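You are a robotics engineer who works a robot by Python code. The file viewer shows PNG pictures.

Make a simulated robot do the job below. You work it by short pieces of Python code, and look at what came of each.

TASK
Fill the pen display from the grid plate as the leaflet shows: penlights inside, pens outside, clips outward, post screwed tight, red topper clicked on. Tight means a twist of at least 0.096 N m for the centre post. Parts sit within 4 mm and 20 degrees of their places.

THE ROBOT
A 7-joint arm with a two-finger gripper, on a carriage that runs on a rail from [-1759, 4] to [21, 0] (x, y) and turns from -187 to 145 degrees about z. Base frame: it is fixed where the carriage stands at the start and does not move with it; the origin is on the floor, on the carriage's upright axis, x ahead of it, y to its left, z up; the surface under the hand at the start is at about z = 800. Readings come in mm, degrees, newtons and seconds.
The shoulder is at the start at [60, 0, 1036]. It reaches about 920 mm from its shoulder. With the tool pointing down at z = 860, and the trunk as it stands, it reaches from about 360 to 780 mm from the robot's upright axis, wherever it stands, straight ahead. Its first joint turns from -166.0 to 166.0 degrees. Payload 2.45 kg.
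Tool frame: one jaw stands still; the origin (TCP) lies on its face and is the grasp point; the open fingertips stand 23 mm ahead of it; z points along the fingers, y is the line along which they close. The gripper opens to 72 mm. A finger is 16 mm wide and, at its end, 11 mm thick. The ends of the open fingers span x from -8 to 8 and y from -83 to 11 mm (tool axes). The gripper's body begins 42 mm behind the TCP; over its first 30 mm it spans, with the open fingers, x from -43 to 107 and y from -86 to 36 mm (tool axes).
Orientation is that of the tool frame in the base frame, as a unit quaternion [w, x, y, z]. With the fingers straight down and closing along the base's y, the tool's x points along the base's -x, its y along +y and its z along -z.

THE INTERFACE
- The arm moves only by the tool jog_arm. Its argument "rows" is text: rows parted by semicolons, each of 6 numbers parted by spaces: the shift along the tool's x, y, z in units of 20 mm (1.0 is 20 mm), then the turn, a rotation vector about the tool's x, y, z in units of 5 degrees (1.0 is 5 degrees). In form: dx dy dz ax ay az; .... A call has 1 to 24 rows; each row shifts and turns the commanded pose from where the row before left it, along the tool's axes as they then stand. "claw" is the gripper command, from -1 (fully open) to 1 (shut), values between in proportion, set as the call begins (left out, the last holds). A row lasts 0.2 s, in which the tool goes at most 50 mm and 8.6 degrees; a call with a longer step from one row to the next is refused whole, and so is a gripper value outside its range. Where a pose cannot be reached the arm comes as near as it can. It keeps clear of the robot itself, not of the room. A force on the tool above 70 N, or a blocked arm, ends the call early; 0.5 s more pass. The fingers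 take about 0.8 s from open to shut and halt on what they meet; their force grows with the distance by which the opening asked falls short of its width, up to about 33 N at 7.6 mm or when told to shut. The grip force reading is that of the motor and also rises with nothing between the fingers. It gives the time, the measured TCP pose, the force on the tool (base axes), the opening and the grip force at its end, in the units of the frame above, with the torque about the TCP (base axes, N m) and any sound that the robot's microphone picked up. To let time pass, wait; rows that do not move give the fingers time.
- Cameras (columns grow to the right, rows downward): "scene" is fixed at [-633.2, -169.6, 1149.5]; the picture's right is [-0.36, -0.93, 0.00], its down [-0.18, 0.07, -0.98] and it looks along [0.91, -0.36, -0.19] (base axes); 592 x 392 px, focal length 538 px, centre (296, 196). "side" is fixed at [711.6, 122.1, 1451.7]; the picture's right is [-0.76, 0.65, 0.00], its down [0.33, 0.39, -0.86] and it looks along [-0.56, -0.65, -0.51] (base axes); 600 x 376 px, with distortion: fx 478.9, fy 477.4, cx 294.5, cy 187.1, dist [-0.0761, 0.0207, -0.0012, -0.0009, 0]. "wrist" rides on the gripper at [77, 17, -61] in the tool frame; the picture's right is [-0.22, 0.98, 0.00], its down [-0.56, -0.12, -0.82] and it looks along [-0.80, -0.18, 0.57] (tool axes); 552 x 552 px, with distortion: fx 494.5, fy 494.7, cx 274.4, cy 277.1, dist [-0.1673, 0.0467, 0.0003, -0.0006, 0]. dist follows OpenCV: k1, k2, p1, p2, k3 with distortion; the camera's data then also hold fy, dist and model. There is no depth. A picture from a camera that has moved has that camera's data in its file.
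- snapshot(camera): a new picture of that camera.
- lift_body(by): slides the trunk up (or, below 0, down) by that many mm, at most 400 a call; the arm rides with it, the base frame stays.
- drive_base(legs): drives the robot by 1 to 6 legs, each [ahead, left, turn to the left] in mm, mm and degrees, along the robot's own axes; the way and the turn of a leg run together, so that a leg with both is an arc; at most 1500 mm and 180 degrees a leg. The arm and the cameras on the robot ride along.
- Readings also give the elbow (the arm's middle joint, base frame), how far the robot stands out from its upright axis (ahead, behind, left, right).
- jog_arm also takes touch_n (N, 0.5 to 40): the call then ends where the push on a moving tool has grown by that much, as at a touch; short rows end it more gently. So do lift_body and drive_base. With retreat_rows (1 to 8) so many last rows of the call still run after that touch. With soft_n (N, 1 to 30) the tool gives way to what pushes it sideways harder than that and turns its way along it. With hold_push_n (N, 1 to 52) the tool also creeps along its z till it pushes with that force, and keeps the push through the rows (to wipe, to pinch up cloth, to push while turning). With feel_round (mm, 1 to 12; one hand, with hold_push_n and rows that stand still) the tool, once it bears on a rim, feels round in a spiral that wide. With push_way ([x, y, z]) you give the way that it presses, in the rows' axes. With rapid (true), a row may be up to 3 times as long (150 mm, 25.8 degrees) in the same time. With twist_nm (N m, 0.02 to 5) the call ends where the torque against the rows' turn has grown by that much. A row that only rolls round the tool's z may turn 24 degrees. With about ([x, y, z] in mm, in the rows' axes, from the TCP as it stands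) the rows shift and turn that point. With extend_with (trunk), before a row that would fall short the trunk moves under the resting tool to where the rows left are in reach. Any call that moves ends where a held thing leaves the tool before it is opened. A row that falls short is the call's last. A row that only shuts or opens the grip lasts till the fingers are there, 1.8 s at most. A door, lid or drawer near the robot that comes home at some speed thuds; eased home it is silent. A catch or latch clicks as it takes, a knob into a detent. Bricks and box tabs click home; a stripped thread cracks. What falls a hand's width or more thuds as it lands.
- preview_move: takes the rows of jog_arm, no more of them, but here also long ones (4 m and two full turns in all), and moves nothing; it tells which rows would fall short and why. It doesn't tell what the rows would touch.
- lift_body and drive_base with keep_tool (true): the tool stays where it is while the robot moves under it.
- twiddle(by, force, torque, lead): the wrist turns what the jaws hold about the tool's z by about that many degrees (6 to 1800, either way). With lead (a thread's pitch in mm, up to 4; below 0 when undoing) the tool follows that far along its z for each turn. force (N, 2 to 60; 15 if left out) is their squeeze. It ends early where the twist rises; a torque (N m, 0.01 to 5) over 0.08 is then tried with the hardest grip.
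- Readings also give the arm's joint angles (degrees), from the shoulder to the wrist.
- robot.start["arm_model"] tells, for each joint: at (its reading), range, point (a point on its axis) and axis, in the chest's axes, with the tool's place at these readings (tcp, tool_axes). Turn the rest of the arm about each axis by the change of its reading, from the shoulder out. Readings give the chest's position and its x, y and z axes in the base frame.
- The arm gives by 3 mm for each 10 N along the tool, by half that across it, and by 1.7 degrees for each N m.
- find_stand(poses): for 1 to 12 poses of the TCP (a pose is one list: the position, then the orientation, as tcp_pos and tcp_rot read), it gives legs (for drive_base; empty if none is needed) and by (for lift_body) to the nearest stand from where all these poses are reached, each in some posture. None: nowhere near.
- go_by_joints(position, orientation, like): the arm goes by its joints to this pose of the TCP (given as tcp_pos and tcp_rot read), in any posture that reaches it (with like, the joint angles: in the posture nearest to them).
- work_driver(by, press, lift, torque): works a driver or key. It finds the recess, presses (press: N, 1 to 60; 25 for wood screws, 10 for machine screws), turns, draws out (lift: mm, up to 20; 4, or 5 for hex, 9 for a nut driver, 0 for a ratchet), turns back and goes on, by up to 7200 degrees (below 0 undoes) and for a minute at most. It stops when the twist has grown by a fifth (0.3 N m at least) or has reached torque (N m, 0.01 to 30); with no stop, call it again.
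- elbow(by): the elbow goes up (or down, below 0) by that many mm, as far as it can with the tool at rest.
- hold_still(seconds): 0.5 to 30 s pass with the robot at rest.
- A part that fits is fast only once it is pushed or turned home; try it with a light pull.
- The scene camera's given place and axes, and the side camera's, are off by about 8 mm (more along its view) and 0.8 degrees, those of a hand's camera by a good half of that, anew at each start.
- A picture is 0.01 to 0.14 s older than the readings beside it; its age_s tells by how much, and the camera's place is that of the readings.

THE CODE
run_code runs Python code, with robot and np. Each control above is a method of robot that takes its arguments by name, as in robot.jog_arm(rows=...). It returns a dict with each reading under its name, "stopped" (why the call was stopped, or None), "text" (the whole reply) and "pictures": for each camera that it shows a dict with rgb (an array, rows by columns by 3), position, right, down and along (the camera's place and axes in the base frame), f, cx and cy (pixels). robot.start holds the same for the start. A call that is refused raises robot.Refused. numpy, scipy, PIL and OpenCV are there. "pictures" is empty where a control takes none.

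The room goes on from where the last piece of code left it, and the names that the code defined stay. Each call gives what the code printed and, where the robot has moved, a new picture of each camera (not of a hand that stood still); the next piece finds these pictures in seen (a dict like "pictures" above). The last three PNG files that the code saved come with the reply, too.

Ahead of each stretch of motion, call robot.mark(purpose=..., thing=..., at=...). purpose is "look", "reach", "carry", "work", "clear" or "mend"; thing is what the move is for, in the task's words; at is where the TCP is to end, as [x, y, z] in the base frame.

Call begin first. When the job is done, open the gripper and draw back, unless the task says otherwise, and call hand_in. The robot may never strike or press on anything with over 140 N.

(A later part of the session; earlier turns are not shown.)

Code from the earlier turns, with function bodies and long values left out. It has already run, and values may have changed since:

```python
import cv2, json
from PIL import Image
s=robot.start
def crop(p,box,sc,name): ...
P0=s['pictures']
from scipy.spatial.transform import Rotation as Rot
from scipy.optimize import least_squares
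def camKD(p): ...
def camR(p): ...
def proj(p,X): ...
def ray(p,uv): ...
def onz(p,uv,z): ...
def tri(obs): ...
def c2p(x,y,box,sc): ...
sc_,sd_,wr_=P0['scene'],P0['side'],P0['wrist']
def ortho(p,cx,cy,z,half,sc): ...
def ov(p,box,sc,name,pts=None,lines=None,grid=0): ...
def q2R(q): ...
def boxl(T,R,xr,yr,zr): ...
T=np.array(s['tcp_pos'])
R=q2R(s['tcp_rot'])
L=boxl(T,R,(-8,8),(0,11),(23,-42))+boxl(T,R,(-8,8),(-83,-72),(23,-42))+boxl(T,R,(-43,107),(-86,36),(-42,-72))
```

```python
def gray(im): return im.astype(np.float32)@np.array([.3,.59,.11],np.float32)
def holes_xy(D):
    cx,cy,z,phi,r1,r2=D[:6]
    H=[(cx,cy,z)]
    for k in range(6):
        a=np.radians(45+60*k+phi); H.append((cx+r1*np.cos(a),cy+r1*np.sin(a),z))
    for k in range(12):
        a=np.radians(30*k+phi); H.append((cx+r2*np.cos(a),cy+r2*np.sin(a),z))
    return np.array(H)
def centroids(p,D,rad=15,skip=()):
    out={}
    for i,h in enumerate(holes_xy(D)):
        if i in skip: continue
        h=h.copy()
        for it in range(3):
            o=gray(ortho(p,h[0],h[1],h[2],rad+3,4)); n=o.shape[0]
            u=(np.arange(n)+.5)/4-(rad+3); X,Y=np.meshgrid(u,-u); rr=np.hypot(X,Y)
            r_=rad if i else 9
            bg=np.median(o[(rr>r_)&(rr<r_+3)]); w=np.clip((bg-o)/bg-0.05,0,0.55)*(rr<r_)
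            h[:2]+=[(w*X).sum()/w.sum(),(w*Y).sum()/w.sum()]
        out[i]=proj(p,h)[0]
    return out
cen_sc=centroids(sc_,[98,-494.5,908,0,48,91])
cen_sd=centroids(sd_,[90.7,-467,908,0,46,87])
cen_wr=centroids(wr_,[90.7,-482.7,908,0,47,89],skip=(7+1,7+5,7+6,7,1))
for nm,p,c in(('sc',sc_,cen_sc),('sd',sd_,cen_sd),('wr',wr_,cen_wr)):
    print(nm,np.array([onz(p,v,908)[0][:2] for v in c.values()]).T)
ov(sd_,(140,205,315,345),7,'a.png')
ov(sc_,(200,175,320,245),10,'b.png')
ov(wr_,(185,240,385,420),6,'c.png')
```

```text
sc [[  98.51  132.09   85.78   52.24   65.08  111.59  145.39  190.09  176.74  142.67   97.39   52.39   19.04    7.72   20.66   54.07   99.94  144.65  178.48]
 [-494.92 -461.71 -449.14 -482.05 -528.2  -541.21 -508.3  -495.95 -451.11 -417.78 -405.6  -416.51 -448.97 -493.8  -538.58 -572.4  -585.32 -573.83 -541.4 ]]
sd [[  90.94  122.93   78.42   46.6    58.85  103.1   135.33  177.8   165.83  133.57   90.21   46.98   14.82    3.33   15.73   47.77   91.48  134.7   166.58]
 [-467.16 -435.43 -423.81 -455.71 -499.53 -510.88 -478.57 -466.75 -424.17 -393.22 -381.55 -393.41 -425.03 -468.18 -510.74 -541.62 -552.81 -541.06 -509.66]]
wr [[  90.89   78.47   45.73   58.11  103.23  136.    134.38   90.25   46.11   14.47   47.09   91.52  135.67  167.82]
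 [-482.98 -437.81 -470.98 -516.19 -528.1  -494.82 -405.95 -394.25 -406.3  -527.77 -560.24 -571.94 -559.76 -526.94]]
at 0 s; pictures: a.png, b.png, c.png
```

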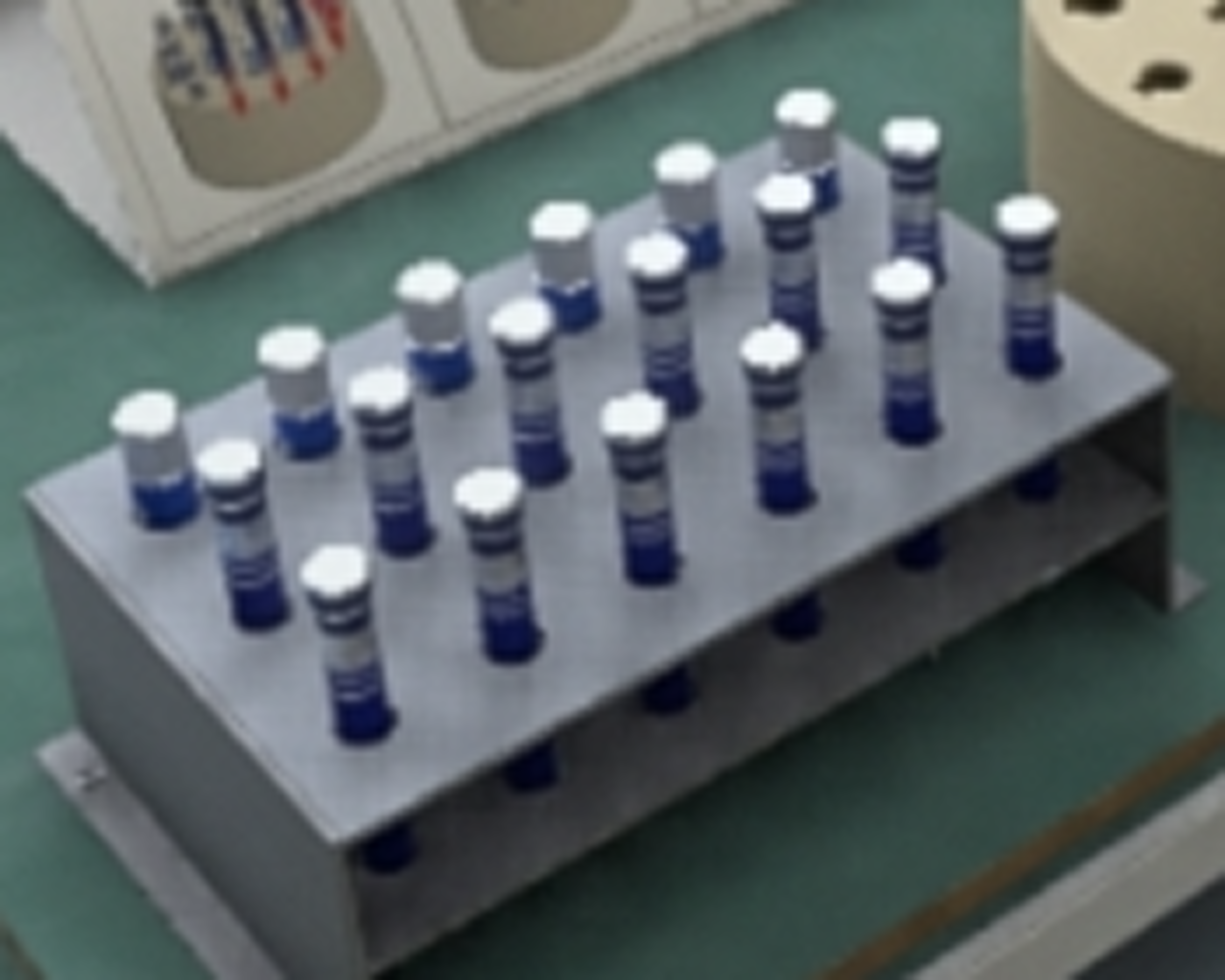

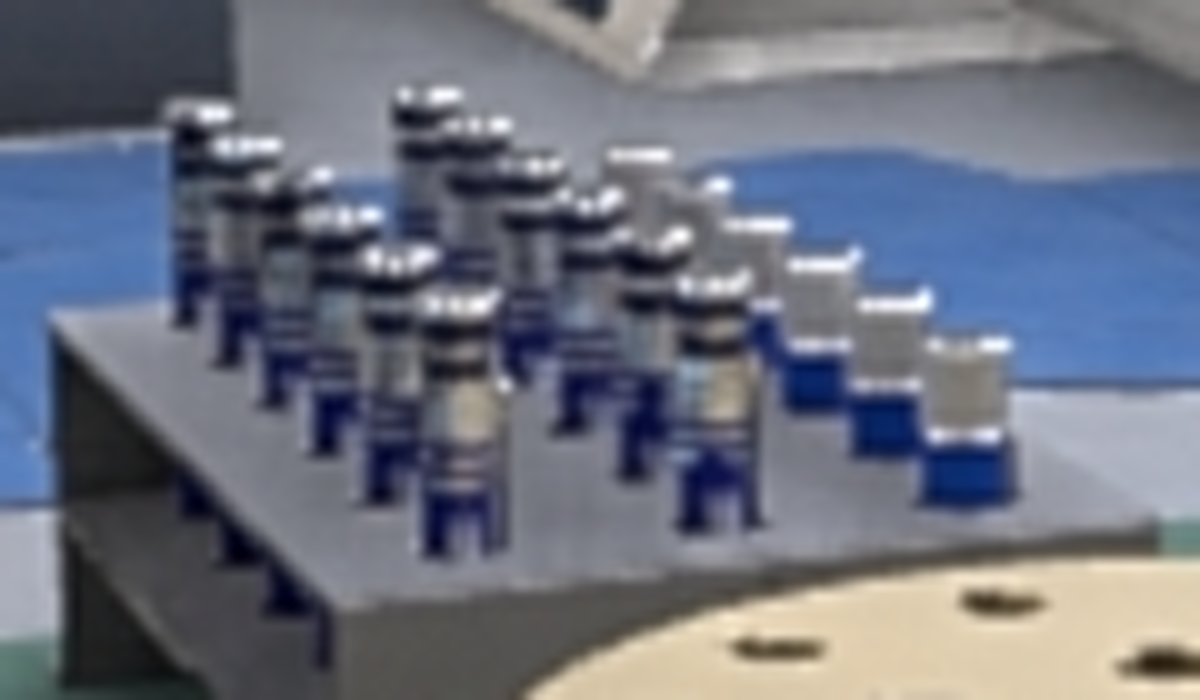

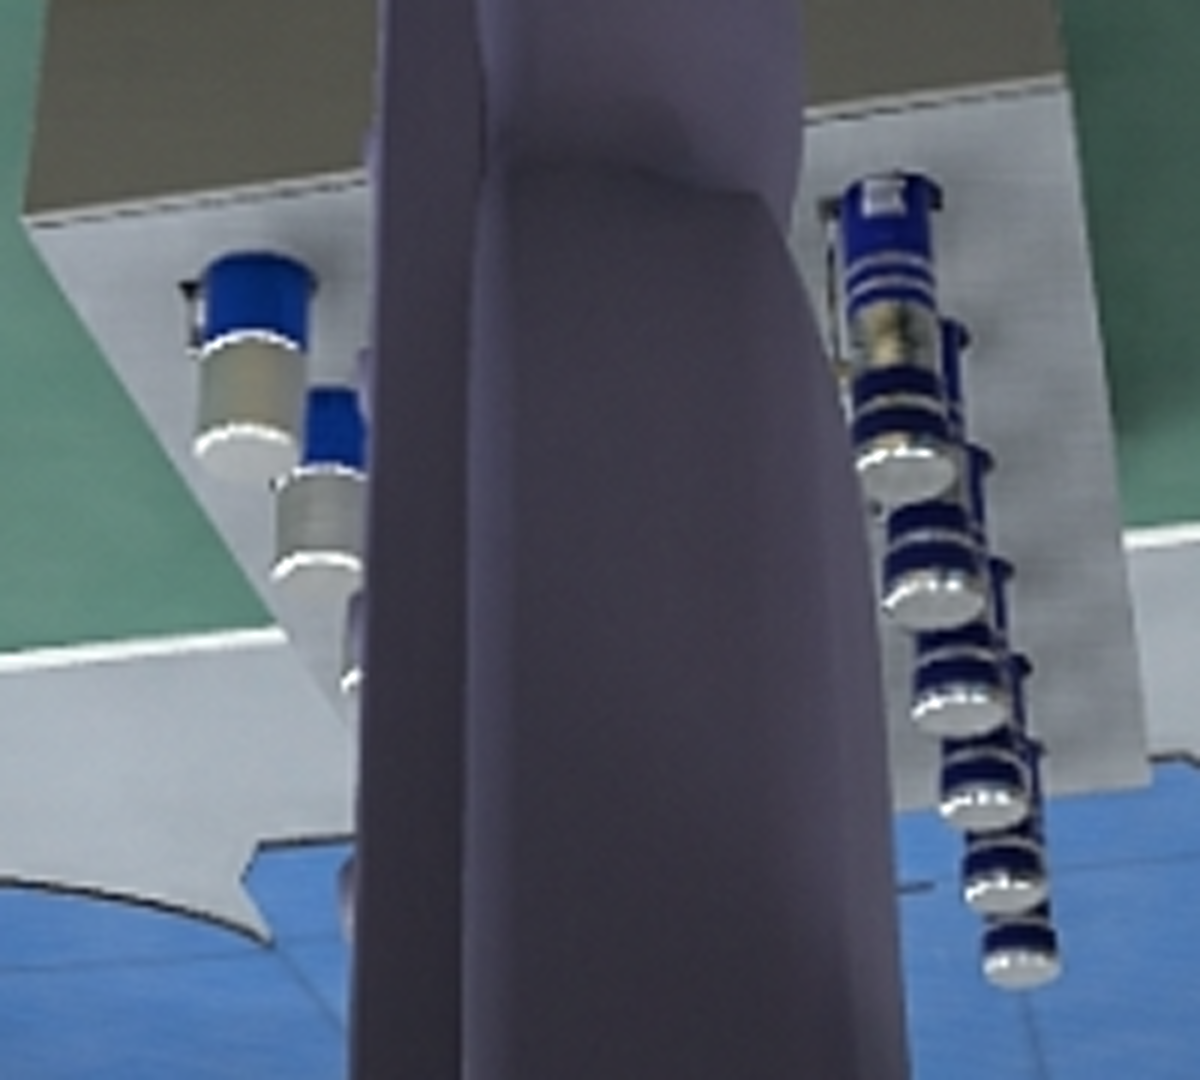

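```python
def adj(p,d):
    q=dict(p); Rm=camR(p)
    q['position']=np.array(p['position'],float)+Rm.T@d[:3]
    R2=Rot.from_rotvec(np.radians(d[3:6])).as_matrix().T@Rm
    q['right'],q['down'],q['along']=R2
    return q
def tool(T,R,X): return np.atleast_2d(X)@R.T+T
print(proj(wr_,tool(T,R,[[8,0,23],[8,11,23],[-8,0,23],[8,-72,23],[8,0,0]])),c2p(752,537,(0,0),3))
bs,bc,bw=((140,205),7),((200,175),10),((185,240),6)
top_sd={}
for j,row in enumerate([[(805,106),(685,162),(561,220),(429,281),(292,346),(145,414)],[(910,135),(784,191),(656,252),(521,319),(380,387),(230,458)],[(1026,213),(901,279),(771,346),(633,415),(487,489),(335,567)]]):
    for i,q in enumerate(row): top_sd[(j,i)]=c2p(*q,*bs)
top_sc={k:c2p(*q,*bc) for k,q in {(2,0):(460,300),(1,0):(714,285),(0,0):(966,345),(2,5):(198,110),(1,5):(428,96),(0,5):(640,155)}.items()}
top_wr={k:c2p(*q,*bw) for k,q in {(2,0):(905,478),(2,1):(934,602),(2,2):(961,710),(2,3):(984,805),(2,4):(1004,890),(2,5):(1021,966),(0,0):(245,455)}.items()}
cor_sd={(0,1):c2p(1172,372,*bs),(1,1):c2p(337,842,*bs),(1,0):c2p(25,494,*bs)}
cor_sc={(0,1):c2p(335,610,*bc),(1,1):c2p(50,315,*bc),(0,0):c2p(1158,520,*bc)}
cor_wr={(0,0):c2p(20,217,*bw),(0,1):c2p(1068,88,*bw),(1,1):c2p(1152,785,*bw)}
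T0=T.copy();R0=R.copy()
def gridp(G,j,i):
    x0,y0,px,py,zl,zp,ang=G[:7]; a=np.radians(ang)
    return np.array([x0+i*px*np.cos(a)-j*py*np.sin(a),y0+i*px*np.sin(a)+j*py*np.cos(a),zl if j==0 else zp])
def corp(G,a,b):
    zt,mx,my=G[7:10]; ang=np.radians(G[6]); c=(gridp(G,0,0)+gridp(G,2,5))/2
    u=(2*a-1)*mx; v=(2*b-1)*my
    return np.array([c[0]+u*np.cos(ang)-v*np.sin(ang),c[1]+u*np.sin(ang)+v*np.cos(ang),zt])
def res0(x):
    A,B,W=adj(sc_,x[0:6]),adj(sd_,x[6:12]),adj(wr_,x[12:18]); D=x[18:24]; G=x[24:34]
    H=holes_xy(D); r=[]
    for p,c,sg in((A,cen_sc,.25),(B,cen_sd,.2),(W,cen_wr,.4)):
        r+=list(((proj(p,H[list(c)])-np.array(list(c.values())))/sg).ravel())
    for p,c,sg in((A,top_sc,.6),(B,top_sd,.35),(W,top_wr,.6)):
        r+=list(((proj(p,[gridp(G,*k) for k in c])-np.array(list(c.values())))/sg).ravel())
    for p,c,sg in((A,cor_sc,.6),(B,cor_sd,.6),(W,cor_wr,.6)):
        r+=list(((proj(p,[corp(G,*k) for k in c])-np.array(list(c.values())))/sg).ravel())
    r+=list(((proj(A,tool(T0,R0,[[8,0,23],[-8,-71.8,23]]))-[c2p(427,1056,(240,0),7),c2p(772,1030,(240,0),7)])/.7).ravel())
    r+=list(((proj(B,tool(T0,R0,[[0,5.5,23],[0,-77.3,23]]))-[c2p(482,945,(340,10),8),c2p(222,853,(340,10),8)])/1.).ravel())
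    r+=list(((proj(W,tool(T0,R0,[[8,0,23]]))-[c2p(752,537,(0,0),3)])/3.).ravel())
    r+=list(x[0:6]/[5,5,9,.5,.5,.5])+list(x[6:12]/[5,5,9,.5,.5,.5])+list(x[12:18]/[2.5,2.5,4,.3,.3,.3])
    return np.array(r)
x0=np.r_[np.zeros(18),90,-483,908,0,46.5,89,275,-515,40,49,928,945,0,898,125,79]
f=least_squares(res0,x0); X0=f.x
sd=np.sqrt(np.diag(np.linalg.inv(f.jac.T@f.jac)))
print(np.sqrt(np.mean(f.fun**2)));print(X0[:18].reshape(3,6));print(X0[18:24],sd[18:24]);print(X0[24:],sd[24:]);print(f.fun[-28:])
A,B=adj(sc_,X0[:6]),adj(sd_,X0[6:12])
print('post top',tri([(A,c2p(533,143,(380,250),7)),(B,c2p(891,66,(130,140),4))]))
print('topper',tri([(A,c2p(760,440,(380,250),7)),(B,c2p(793,130,(130,140),4))]))
print('pin',onz(A,c2p(120,808,(380,250),7),800))
print('block',onz(A,[c2p(474,750,(380,250),7),c2p(316,632,(380,250),7),c2p(694,700,(380,250),7)],800))
```

```text
[[269.8  150.31]
 [319.43 142.16]
 [284.41 199.86]
 [ -2.84 203.01]
 [268.75 229.9 ]] (250.33333333333334, 178.66666666666666)
0.5742686392026295
[[-5.61 -0.03  4.91 -0.4  -0.49  0.14]
 [ 6.39 -1.53  2.94  0.22 -0.47  0.44]
 [ 4.09 -6.23  1.11 -0.2   0.11  0.31]]
[  86.36 -475.44  908.04    0.11   45.76   86.75] [1.17 0.72 1.26 0.18 0.32 0.58]
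[ 275.86 -507.86   39.83   48.1   927.57  943.87    0.09  897.48  123.23   77.56] [2.21 1.18 0.28 0.38 1.22 1.11 0.2  1.4  0.94 0.59]
[ 1.08 -0.38 -2.23 -0.39 -0.28  0.92  0.58  0.34 -0.33 -1.02 -1.12 -0.01  0.55 -0.81 -0.99  0.28  1.28 -0.31  0.33  0.44 -0.95  0.88  1.63 -2.49  0.28 -0.68
  0.37  1.03]
post top (array([ -82.25, -590.43,  914.47]), [1.901523319505786, 1.9015233195058419])
topper (array([ -69.38, -660.47,  842.08]), [0.7325585761341741, 0.7325585761341695])
pin [[ -83.4  -508.05  800.  ]]
block [[ -88.74 -581.09  800.  ]
 [ -37.29 -580.98  800.  ]
 [ -87.7  -632.4   800.  ]]
at 0 s; pictures: none, as the robot has not moved
```

```python
W=adj(wr_,X0[12:18])
L=boxl(T,R,(-8,8),(0,11),(23,-42))+boxl(T,R,(-8,8),(-83,-72),(23,-42))
ov(wr_,(0,100,400,552),2.5,'a.png',lines=L)
ov(W,(0,100,400,552),2.5,'b.png',lines=L)
for z in (800,805,810,815):
    print(z,onz(A,[c2p(474,750,(380,250),7),c2p(316,632,(380,250),7),c2p(694,700,(380,250),7),c2p(120,808,(380,250),7)],z)[:,:2].ravel())
circ=lambda c,r,z:np.array([[c[0]+r*np.cos(a),c[1]+r*np.sin(a),z] for a in np.linspace(0,2*np.pi,73)])
ov(A,(230,220,520,392),4,'c.png',lines=[circ(X0[18:20],108,908),circ(X0[18:20],108,810),circ(X0[18:20],108,800)])
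```

```text
800 [ -88.74 -581.09  -37.29 -580.98  -87.7  -632.4   -83.4  -508.05]
805 [ -96.46 -575.13  -45.74 -575.03  -95.43 -625.71  -91.19 -503.15]
810 [-104.18 -569.18  -54.2  -569.08 -103.16 -619.02  -98.98 -498.25]
815 [-111.89 -563.23  -62.65 -563.13 -110.89 -612.33 -106.77 -493.34]
at 0 s; pictures: a.png, b.png, c.png
```

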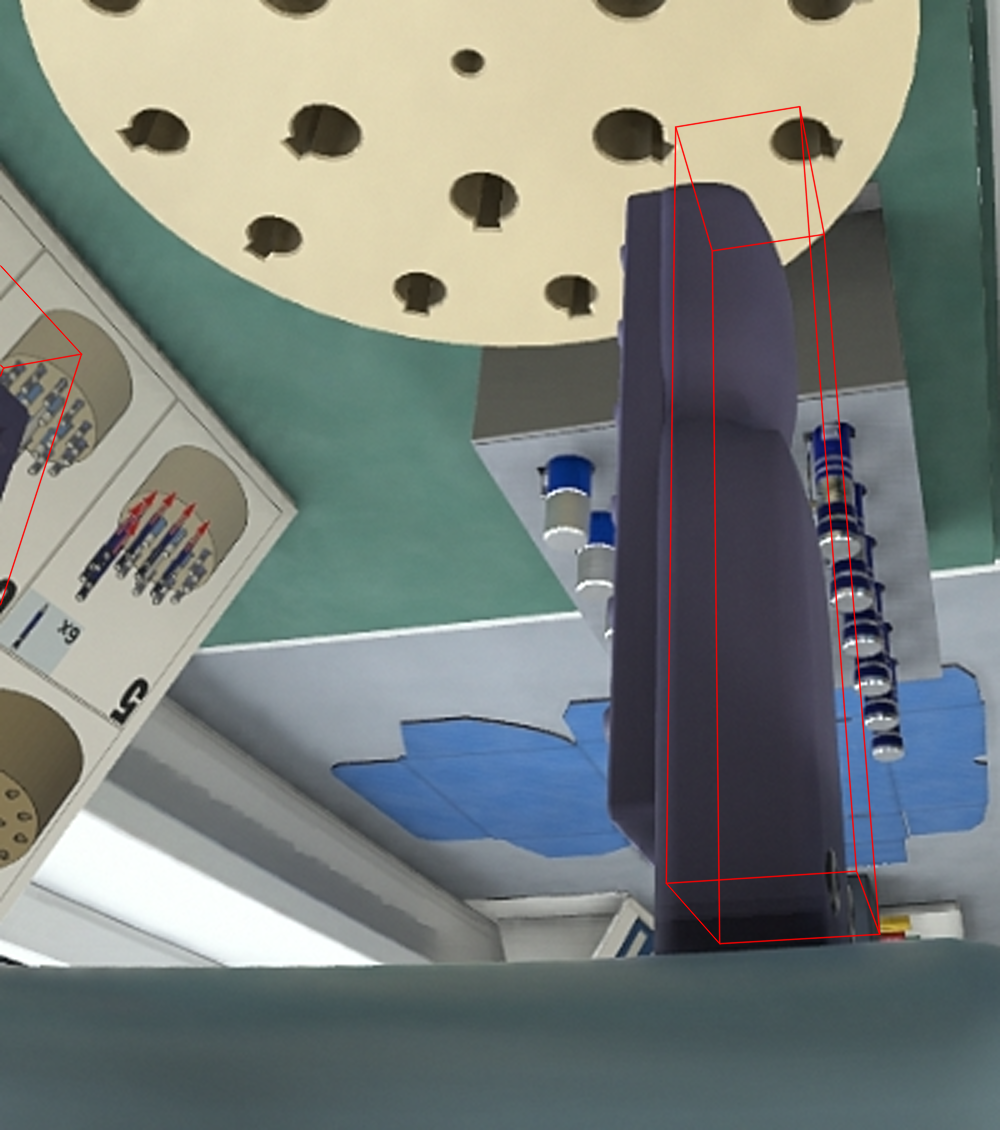

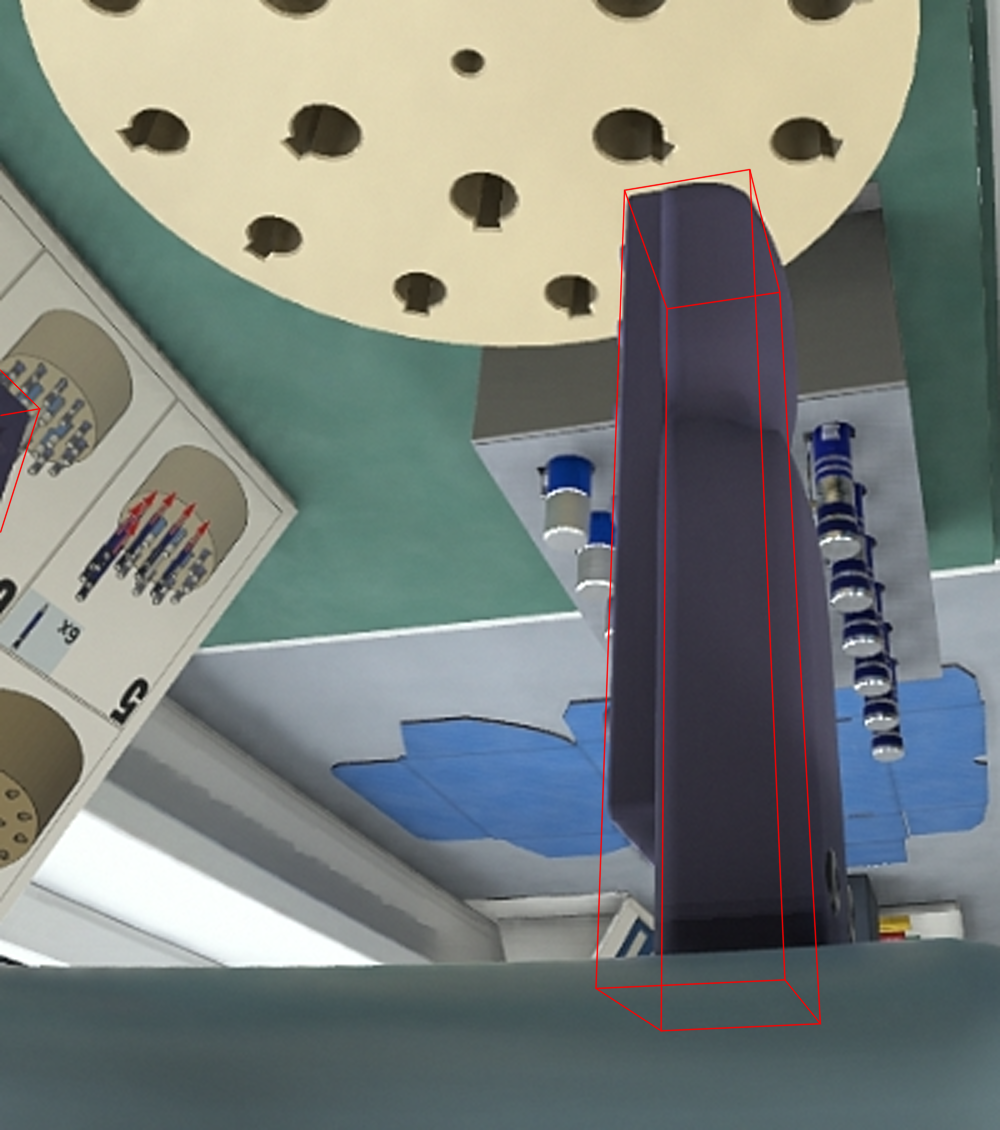

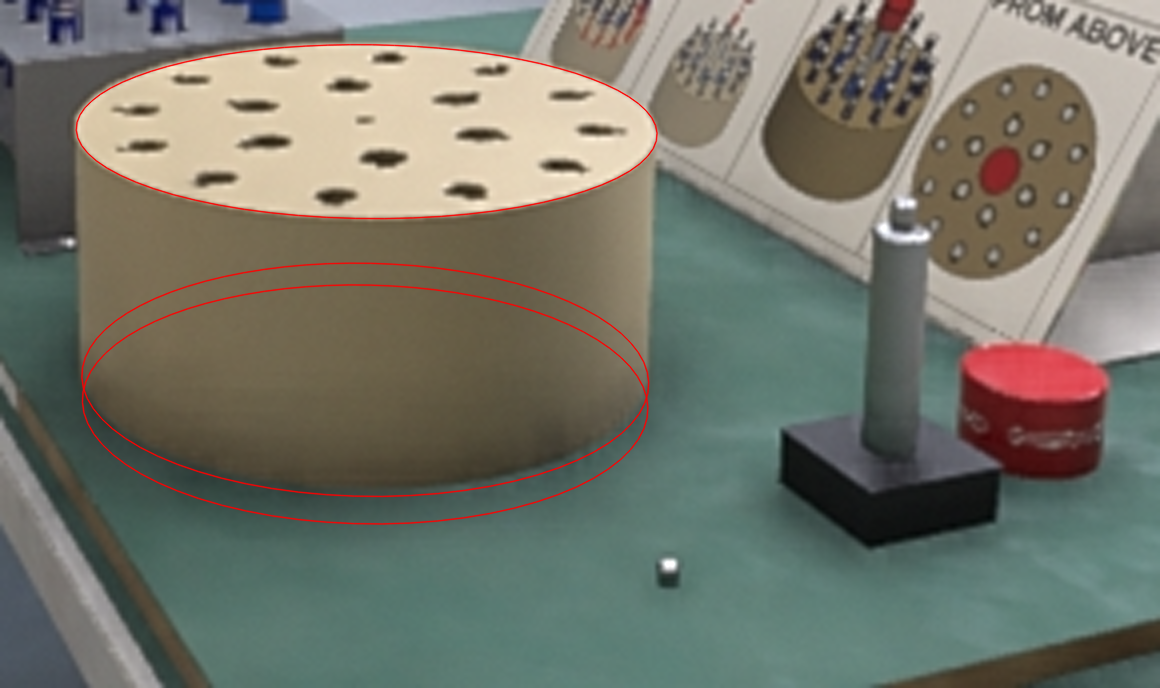

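```python
def RY(yaw): return Rot.from_euler('z',yaw,degrees=True).as_matrix()@np.diag([-1.,1,-1])
def yaw_of(R): return np.degrees(np.arctan2(-R[0,1],R[1,1]))
S={'r':s,'cmdT':np.array(s['tcp_pos'],float),'cmdR':q2R(s['tcp_rot']),'yaw':0.0}
LOG=[]; WP=[(wr_,T0,R0,s)]
def claw_of(op): return float(np.clip(1-op/36.,-1,1))
def rows_from(poses,T=None,R=None):
    T=S['cmdT'].copy() if T is None else T; R=S['cmdR'].copy() if R is None else R
    out=[]
    for p,Rn in poses:
        d=R.T@(np.array(p)-T)/20; w=np.degrees(Rot.from_matrix(R.T@Rn).as_rotvec())/5
        out.append(' '.join('%.4f'%v for v in np.r_[d,w])); T=np.array(p,float); R=Rn
    return '; '.join(out)
def plan(wps,v=40.,w=8.2,blend=25.,n=None,tilt=None,acc=1.2):
    """wps: [x,y,z,yaw]; rounded corners, eased ends. tilt: end tilt rotvec (deg, base)"""
    P=np.array([np.r_[S['cmdT'],S['yaw']]]+[np.array(q,float) for q in wps])
    sc=np.array([1,1,1,v/w]); Q=P*sc
    pts=[Q[0]]
    for i in range(1,len(Q)-1):
        a,b=Q[i-1]-Q[i],Q[i+1]-Q[i]; la,lb=np.linalg.norm(a),np.linalg.norm(b)
        bl=blend[i-1] if np.ndim(blend) else blend
        ra=min(bl,la*(.5 if i>1 else 1)); rb=min(bl,lb*(.5 if i<len(Q)-2 else 1))
        A_,B_=Q[i]+a/max(la,1e-9)*ra,Q[i]+b/max(lb,1e-9)*rb
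        for t in np.linspace(0,1,15): pts.append((1-t)**2*A_+2*t*(1-t)*Q[i]+t*t*B_)
    pts.append(Q[-1]); pts=np.array(pts)
    dd=np.diff(pts,axis=0); ds=np.maximum(np.linalg.norm(dd[:,:3],axis=1),abs(dd[:,3]))+1e-9
    sarr=np.r_[0,np.cumsum(ds)]; Ltot=sarr[-1]
    N=n or 1
    while True:
        k=np.arange(N)+.5; wt=np.minimum(1,np.minimum(k,N-k)/acc); st=wt/wt.sum()*Ltot
        if n or st.max()<=v: break
        N+=1
    ss=np.cumsum(st); out=np.stack([np.interp(ss,sarr,pts[:,j]) for j in range(4)],1)/sc
    t0=Rot.from_matrix(S['cmdR']@RY(S['yaw']).T).as_rotvec(); t1=np.radians(tilt) if tilt is not None else np.zeros(3)
    return [(o[:3],Rot.from_rotvec(t0+(t1-t0)*f_).as_matrix()@RY(o[3])) for o,f_ in zip(out,ss/Ltot)],out
def rep(r,tag=''):
    T=np.array(r['tcp_pos']);R=q2R(r['tcp_rot'])
    print(tag,'t',r['time_s'],'tcp',T,'yaw %.2f'%yaw_of(R),'zax',np.degrees(R[:2,2]),'F',r['force'],'M',r['moment'],'op',r['opening'],r['grip_force'],'j',r['joint angles'],'stop',r['stopped'])
    ex={k:v for k,v in r.items() if k not in s and k!='text'}
    if ex: print('   ',ex)
def took(r,reset=False,tag=''):
    S['r']=r; LOG.append(r)
    if reset or r['stopped']:
        S['cmdT']=np.array(r['tcp_pos'],float); S['cmdR']=q2R(r['tcp_rot'])
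        y=yaw_of(S['cmdR']); S['yaw']+=(y-S['yaw']+180)%360-180
    if 'wrist' in r.get('pictures',{}): WP.append((r['pictures']['wrist'],np.array(r['tcp_pos']),q2R(r['tcp_rot']),r))
    rep(r,tag); return r
def go(wps,op=None,tag='',extra={},**kw):
    poses,out=plan(wps,**kw); assert len(poses)<=24,len(poses)
    a=dict(rows=rows_from(poses),**extra)
    if op is not None: a['claw']=claw_of(op)
    r=robot.jog_arm(**a)
    S['cmdT'],S['cmdR']=np.array(poses[-1][0]),poses[-1][1]; S['yaw']=out[-1,3]
    return took(r,reset=('hold_push_n' in extra or 'soft_n' in extra),tag=tag)
def pv(wps,**kw):
    poses,out=plan(wps,**kw); print(len(poses),robot.preview_move(rows=rows_from(poses))['text'])
def tcp_for(c,yaw,off): # TCP xy so that the axis c lies 'off' in front of the fixed jaw
    return np.array(c[:2],float)+RY(yaw)[:2,1]*off
post=np.array([-82.,-591.])
pv([[*tcp_for(post,-30,12),1000,-30],[*tcp_for(post,-30,12),908,-30]])
```

```text
9 every row is in reach
at 0 s; pictures: scene, wrist, side
```

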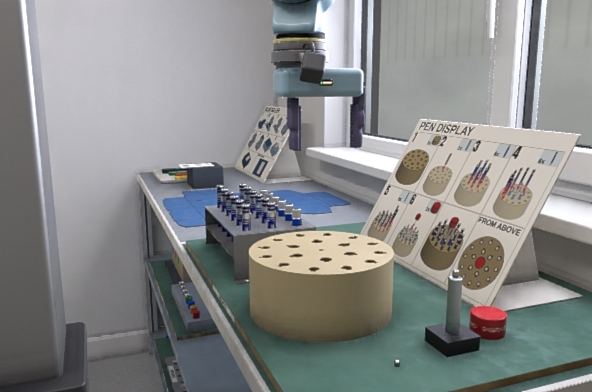

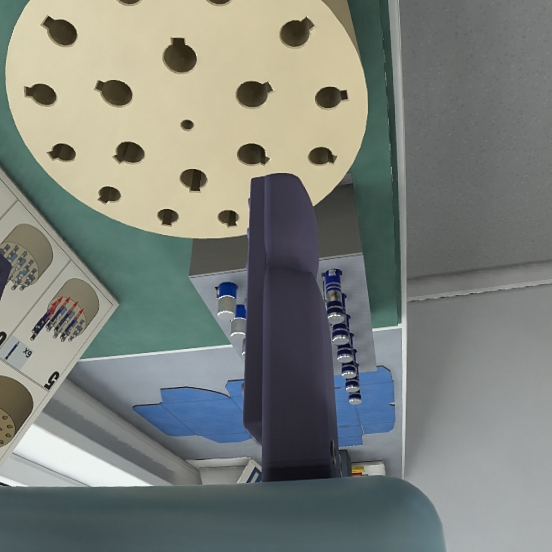

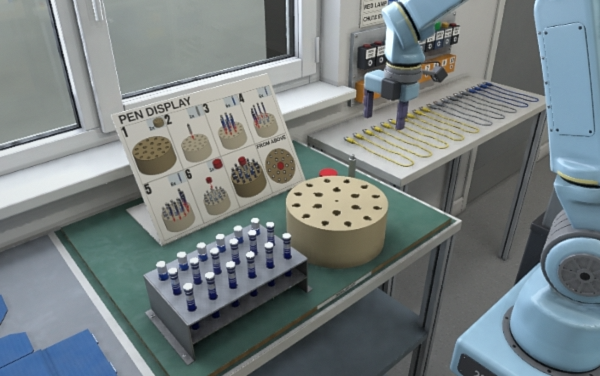

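```python
xy=tcp_for(post,-30,12)
robot.mark(purpose='reach',thing='centre post',at=[*xy,908])
r=go([[*xy,1005,-30],[*xy,962,-30]],op=30,blend=40)
print(r['text'])
```

```text
t 2.1 tcp [ -76.6 -581.   963.4] yaw -30.02 zax [-0.25 -0.05] F [-0.4, -0.3, -0.6] M [-0.01, -0.02, 0.02] op 29.8 0.1 j [86.7, 47.2, -28.7, 81.3, 5.9, 67.6, -109.3] stop None
    {"joints allow a turn about the tool's z of": [360.0, -100.0]}
time_s: 2.1
tcp_pos: [-76.6, -581.0, 963.4]
tcp_rot: [-0.002, 0.259, 0.966, -0.001]
force: [-0.4, -0.3, -0.6]
moment: [-0.01, -0.02, 0.02]
opening: 29.8
grip_force: 0.1
joint angles: [86.7, 47.2, -28.7, 81.3, 5.9, 67.6, -109.3]
elbow: [61.7, -322.6, 1285.9]
joints allow a turn about the tool's z of: [360.0, -100.0]
trunk travel left (down, up): [-519.0, 71.0]
robot x, y, heading: [-0.2, 3.1, 0.0]
stands out: [232.0, 1969.0, 218.0, 659.0]
chest position: [0.5, 1.2, 1036.0]
chest axes: [[1.0, 0.0, 0.0], [0.0, 1.0, 0.0], [0.0, 0.0, 1.0]]
at 2 s; pictures: scene, wrist, side
```

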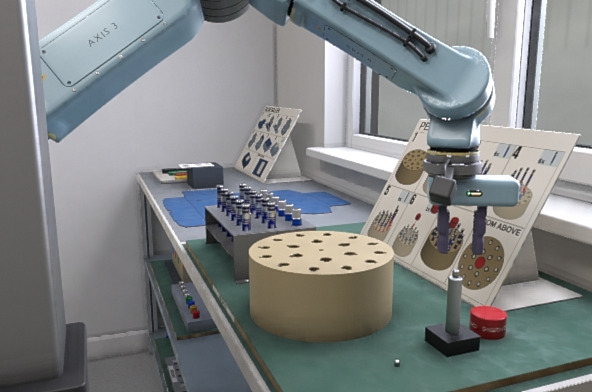

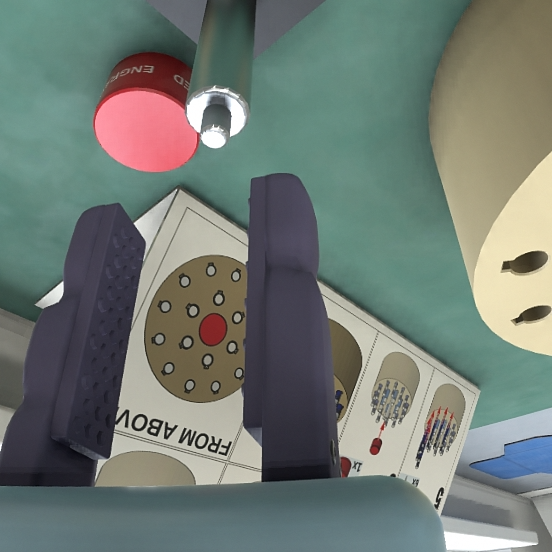

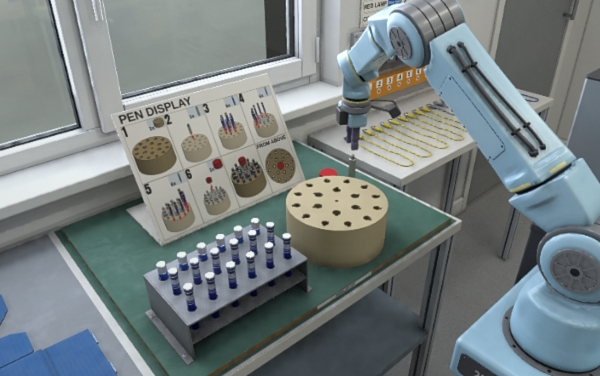

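```python
P1=dict(seen)
ov(P1['wrist'],(80,0,330,260),4,'a.png')
ov(P1['wrist'],(130,240,270,420),6,'b.png')
ov(P1['scene'],(410,160,530,360),5,'c.png')
W1=adj(P1['wrist'],X0[12:18])
print(tri([(W1,(214.5,137)),(A,c2p(533,143,(380,250),7))]))
print(r['pictures']['wrist']['position'],P1['wrist']['position'],r['pictures']['wrist']['along'],P1['wrist']['along'])
```

```text
(array([ -84.58, -589.77,  916.99]), [0.010277036309920143, 0.010277036309792017])
Traceback (most recent call last):
  File "code11", line 8, in <module>
    print(r['pictures']['wrist']['position'],P1['wrist']['position'],r['pictures']['wrist']['along'],P1['wrist']['along'])
          ~~~~~~~~~~~~~^^^^^^^^^
KeyError: 'wrist'
at 2 s; pictures: a.png, b.png, c.png
```

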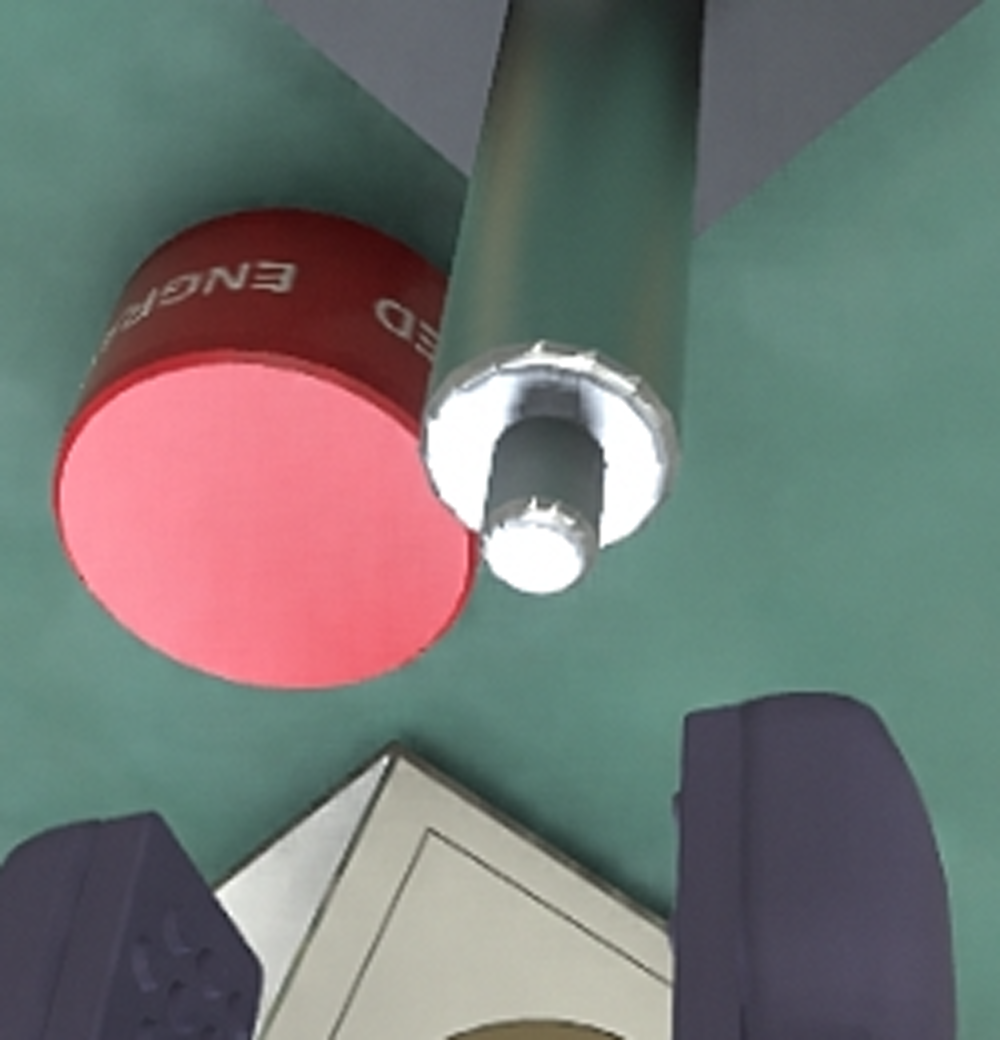

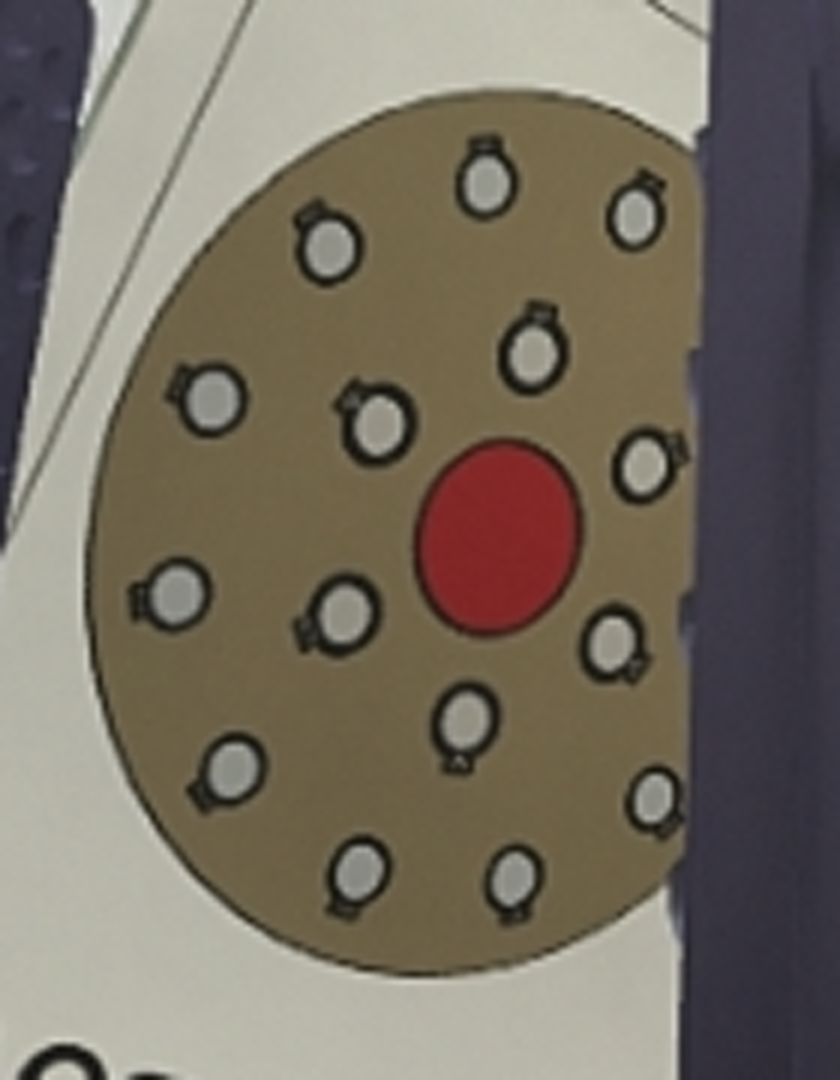

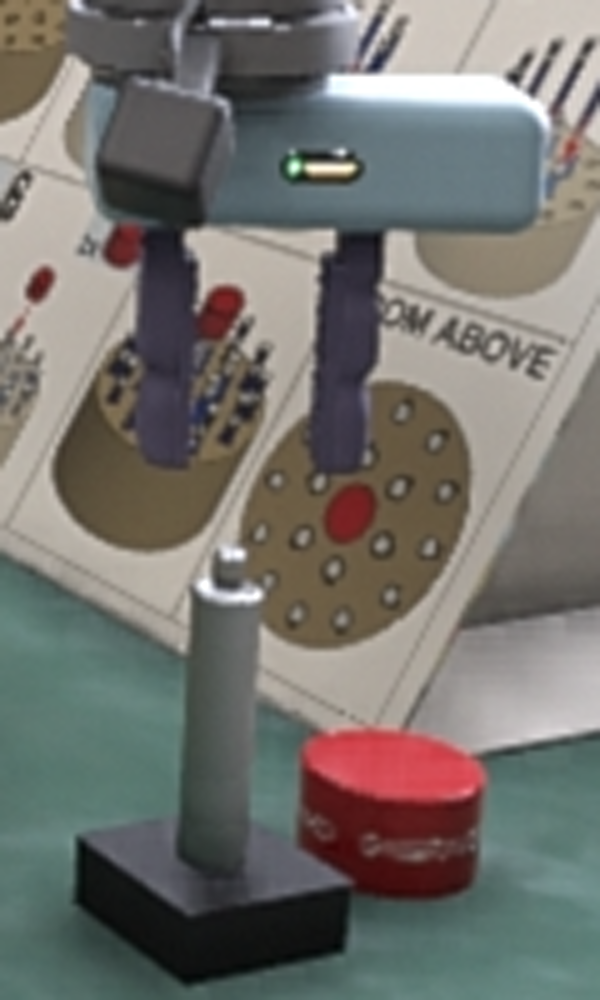

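```python
T1=np.array(r['tcp_pos']);R1=q2R(r['tcp_rot']); w1=P1['wrist']
b1=((80,0),4); b2=((410,160),5)
def circ_res(p,pts,c,rad):  # back-projected points vs circle, in mm
    Q=onz(p,pts,c[2]); return np.hypot(Q[:,0]-c[0],Q[:,1]-c[1])-rad
topper_pts=[c2p(*q,*b1) for q in [(54,500),(62,440),(110,378),(240,350),(350,378),(420,432),(478,560),(440,642),(310,688),(180,655),(90,580)]]
sh_pts=[c2p(*q,*b1) for q in [(421,450),(432,395),(480,358),(545,345),(610,360),(665,405),(680,465),(660,515),(445,505)]]
cen_w1=centroids(adj(w1,X0[12:18]),X0[18:24],skip=[i for i in range(19) if i not in (7+9,7+10)])
print(cen_w1)
def res1(x):
    r=list(res0(x[:34])); A,B,W=adj(sc_,x[0:6]),adj(sd_,x[6:12]),adj(w1,x[12:18]+x[43:49])
    px,py,zn,zs,rp=x[34:39]; tp=x[39:42]; rt=x[42]
    r+=list(x[43:49]/[.3,.3,.3,.1,.1,.1])
    def pt(p,X,uv,sg): r.extend(((proj(p,X)-uv)/sg).ravel())
    pt(A,[px,py,zn],c2p(533,143,(380,250),7),.5); pt(B,[px,py,zn],c2p(891,66,(130,140),4),.8); pt(W,[px,py,zn],c2p(536,556,*b1),1.)
    pt(A,[px,py,zs],c2p(530,197,(380,250),7),.5); r.extend(circ_res(W,sh_pts,[px,py,zs],rp)/.3)
    pt(A,tp,c2p(760,441,(380,250),7),.5); pt(B,tp,c2p(793,130,(130,140),4),.8); r.extend(circ_res(W,topper_pts,tp,rt)/.4)
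    pt(W,tool(T1,R1,[[8,0,23],[8,-29.8,23],[-8,-29.8,23]]),[c2p(685,714,*b1),c2p(158,812,*b1),c2p(263,968,*b1)],2.)
    pt(A,tool(T1,R1,[[8,0,23],[8,-29.8,23]]),[c2p(187,468,*b2),c2p(316,472,*b2)],.8)
    H=holes_xy(x[18:24]); pt(W,H[list(cen_w1)],np.array(list(cen_w1.values())),1.)
    return np.array(r)
f=least_squares(res1,np.r_[X0,-84,-590,916,907,9,-70,-660,842,23,np.zeros(6)]); X1=f.x
sd=np.sqrt(np.diag(np.linalg.inv(f.jac.T@f.jac)))
print(np.sqrt(np.mean(f.fun**2)));print(X1[:18].reshape(3,6),sd[12:18]);print(X1[18:24],sd[18:24]);print(X1[24:34]);print(X1[34:43],sd[34:43]);print(f.fun[len(res0(X0))-28:])
A,B=adj(sc_,X1[:6]),adj(sd_,X1[6:12]); HE=X1[12:18]
```

```text
code6:20: RuntimeWarning: divide by zero encountered in divide
  bg=np.median(o[(rr>r_)&(rr<r_+3)]); w=np.clip((bg-o)/bg-0.05,0,0.55)*(rr<r_)
code6:20: RuntimeWarning: invalid value encountered in divide
  bg=np.median(o[(rr>r_)&(rr<r_+3)]); w=np.clip((bg-o)/bg-0.05,0,0.55)*(rr<r_)
{16: array([556.99, 308.89]), 17: array([nan, nan])}
Traceback (most recent call last):
  File "code12", line 22, in <module>
    f=least_squares(res1,np.r_[X0,-84,-590,916,907,9,-70,-660,842,23,np.zeros(6)]); X1=f.x
ValueError: Residuals are not finite in the initial point.
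at 2 s; pictures: none, as the robot has not moved
```

```python
print(proj(adj(w1,X0[12:18]),holes_xy(X0[18:24])[[15,16,17]]))
cen_w1={16:np.array([533.5,313.5]),15:np.array([527.5,262.5])}
def res1b(x):
    r=res1(x); r[-4:]*=.3; return r
f=least_squares(res1b,np.r_[X0,-84,-590,916,907,9,-70,-660,842,23,np.zeros(6)]); X1=f.x
sd=np.sqrt(np.diag(np.linalg.inv(f.jac.T@f.jac)))
print(np.sqrt(np.mean(f.fun**2)));print(X1[:18].reshape(3,6),sd[12:18]);print(X1[18:24],sd[18:24]);print(X1[24:34]);print(X1[34:43],sd[34:43]);print(f.fun[len(res0(X0))-28:])
A,B=adj(sc_,X1[:6]),adj(sd_,X1[6:12]); HE=X1[12:18]
```

```text
[[529.68 265.62]
 [535.79 316.59]
 [582.74 339.19]]
0.623687770810354
[[-5.91  0.19  3.92 -0.41 -0.48  0.16]
 [ 5.47 -0.87  0.94  0.22 -0.45  0.44]
 [ 4.48 -6.37  1.32 -0.22  0.07  0.3 ]] [0.45 0.41 0.76 0.08 0.15 0.11]
[  86.81 -475.48  907.45    0.09   45.85   86.92] [0.85 0.54 0.7  0.16 0.16 0.25]
[ 276.69 -508.04   39.91   48.19  926.99  943.31    0.07  896.83  123.49   77.71]
[ -83.25 -590.84  915.68  905.06    8.87  -69.4  -660.15  840.68   23.72] [0.57 0.71 0.9  0.99 0.14 0.72 1.08 1.23 0.21]
[ 1.26 -0.64 -2.17 -0.67 -0.23  0.75  0.69  0.2  -0.82 -0.91 -1.18  0.04  0.44 -0.82 -0.97  0.32  1.09 -0.17  0.1   0.45 -0.9   0.89  1.79 -2.55  0.33 -0.72
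  0.23  0.99  0.36  0.17  0.21 -0.43  0.22 -0.22 -0.13  0.24  0.04 -1.9   0.51 -0.13 -0.18  0.49 -0.19  0.51 -0.16 -0.18 -0.02  0.32 -0.01  0.14 -0.41 -0.09
 -0.15  0.35  0.72  0.2   0.79  1.75 -0.07 -0.5  -1.8   0.22  1.51  0.84 -1.34 -1.61 -1.58 -0.24  0.5  -1.07  1.86  0.95  1.04 -0.29 -0.69 -0.06  0.38  0.73
  0.3   0.71]
at 2 s; pictures: none, as the robot has not moved
```

```python
post=X1[34:36].copy()
def bias(): return np.array(S['r']['tcp_pos'])-S['cmdT']
def shut(op=0,n=1,tag='shut'):
    return took(robot.jog_arm(rows='; '.join(['0 0 0 0 0 0']*n),claw=claw_of(op)),tag=tag)
b=bias();print(b)
a1=tcp_for(post,-30,12)-b[:2]; a2=tcp_for(post,-30,9.3)-b[:2]
r=go([[*a1,935,-30],[*a1,903,-30],[*a2,897,-30]],v=25,blend=[10,4])
print(bias(),tcp_for(post,-30,9.3))
```

```text
[-0.6  -0.39  1.4 ]
 t 3.3 tcp [ -79.  -582.2  897.2] yaw -29.80 zax [-0.28 -0.16] F [0.0, -0.1, -0.3] M [0.02, 0.0, 0.0] op 29.8 0.0 j [87.5, 52.8, -27.5, 82.8, 11.9, 59.7, -109.4] stop None
    {"joints allow a turn about the tool's z of": [360.0, -110.0]}
[-1.   0.2  0.2] [ -78.6  -582.79]
at 3 s; pictures: scene, wrist, side
```

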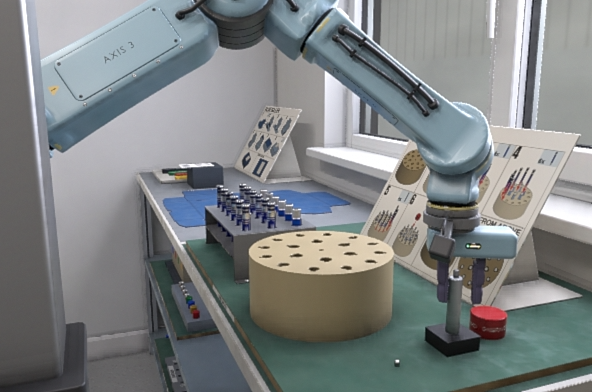

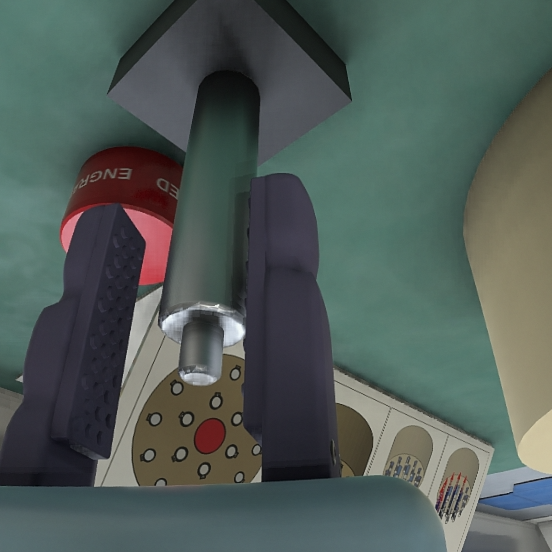

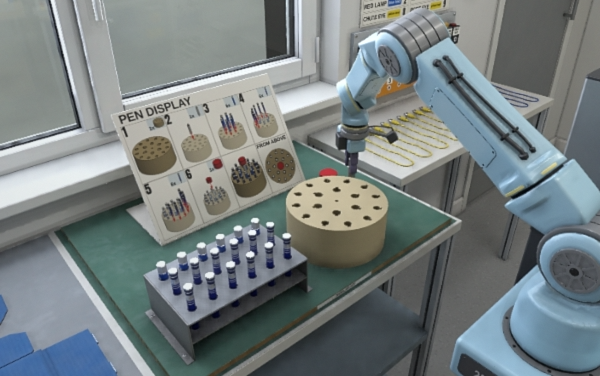

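```python
P2=dict(seen); w2=P2['wrist']; T2=np.array(r['tcp_pos']);R2=q2R(r['tcp_rot'])
W2=adj(w2,HE)
ov(W2,(90,0,370,420),2.5,'a.png',lines=[circ(post,9,905),circ(post,4,915.7),circ(post,9,832)])
ov(W2,(130,280,290,410),7,'b.png')
print(R2.T@(np.r_[post,897]-T2))
```

```text
[-0.61 -9.61  0.25]
at 3 s; pictures: a.png, b.png
```

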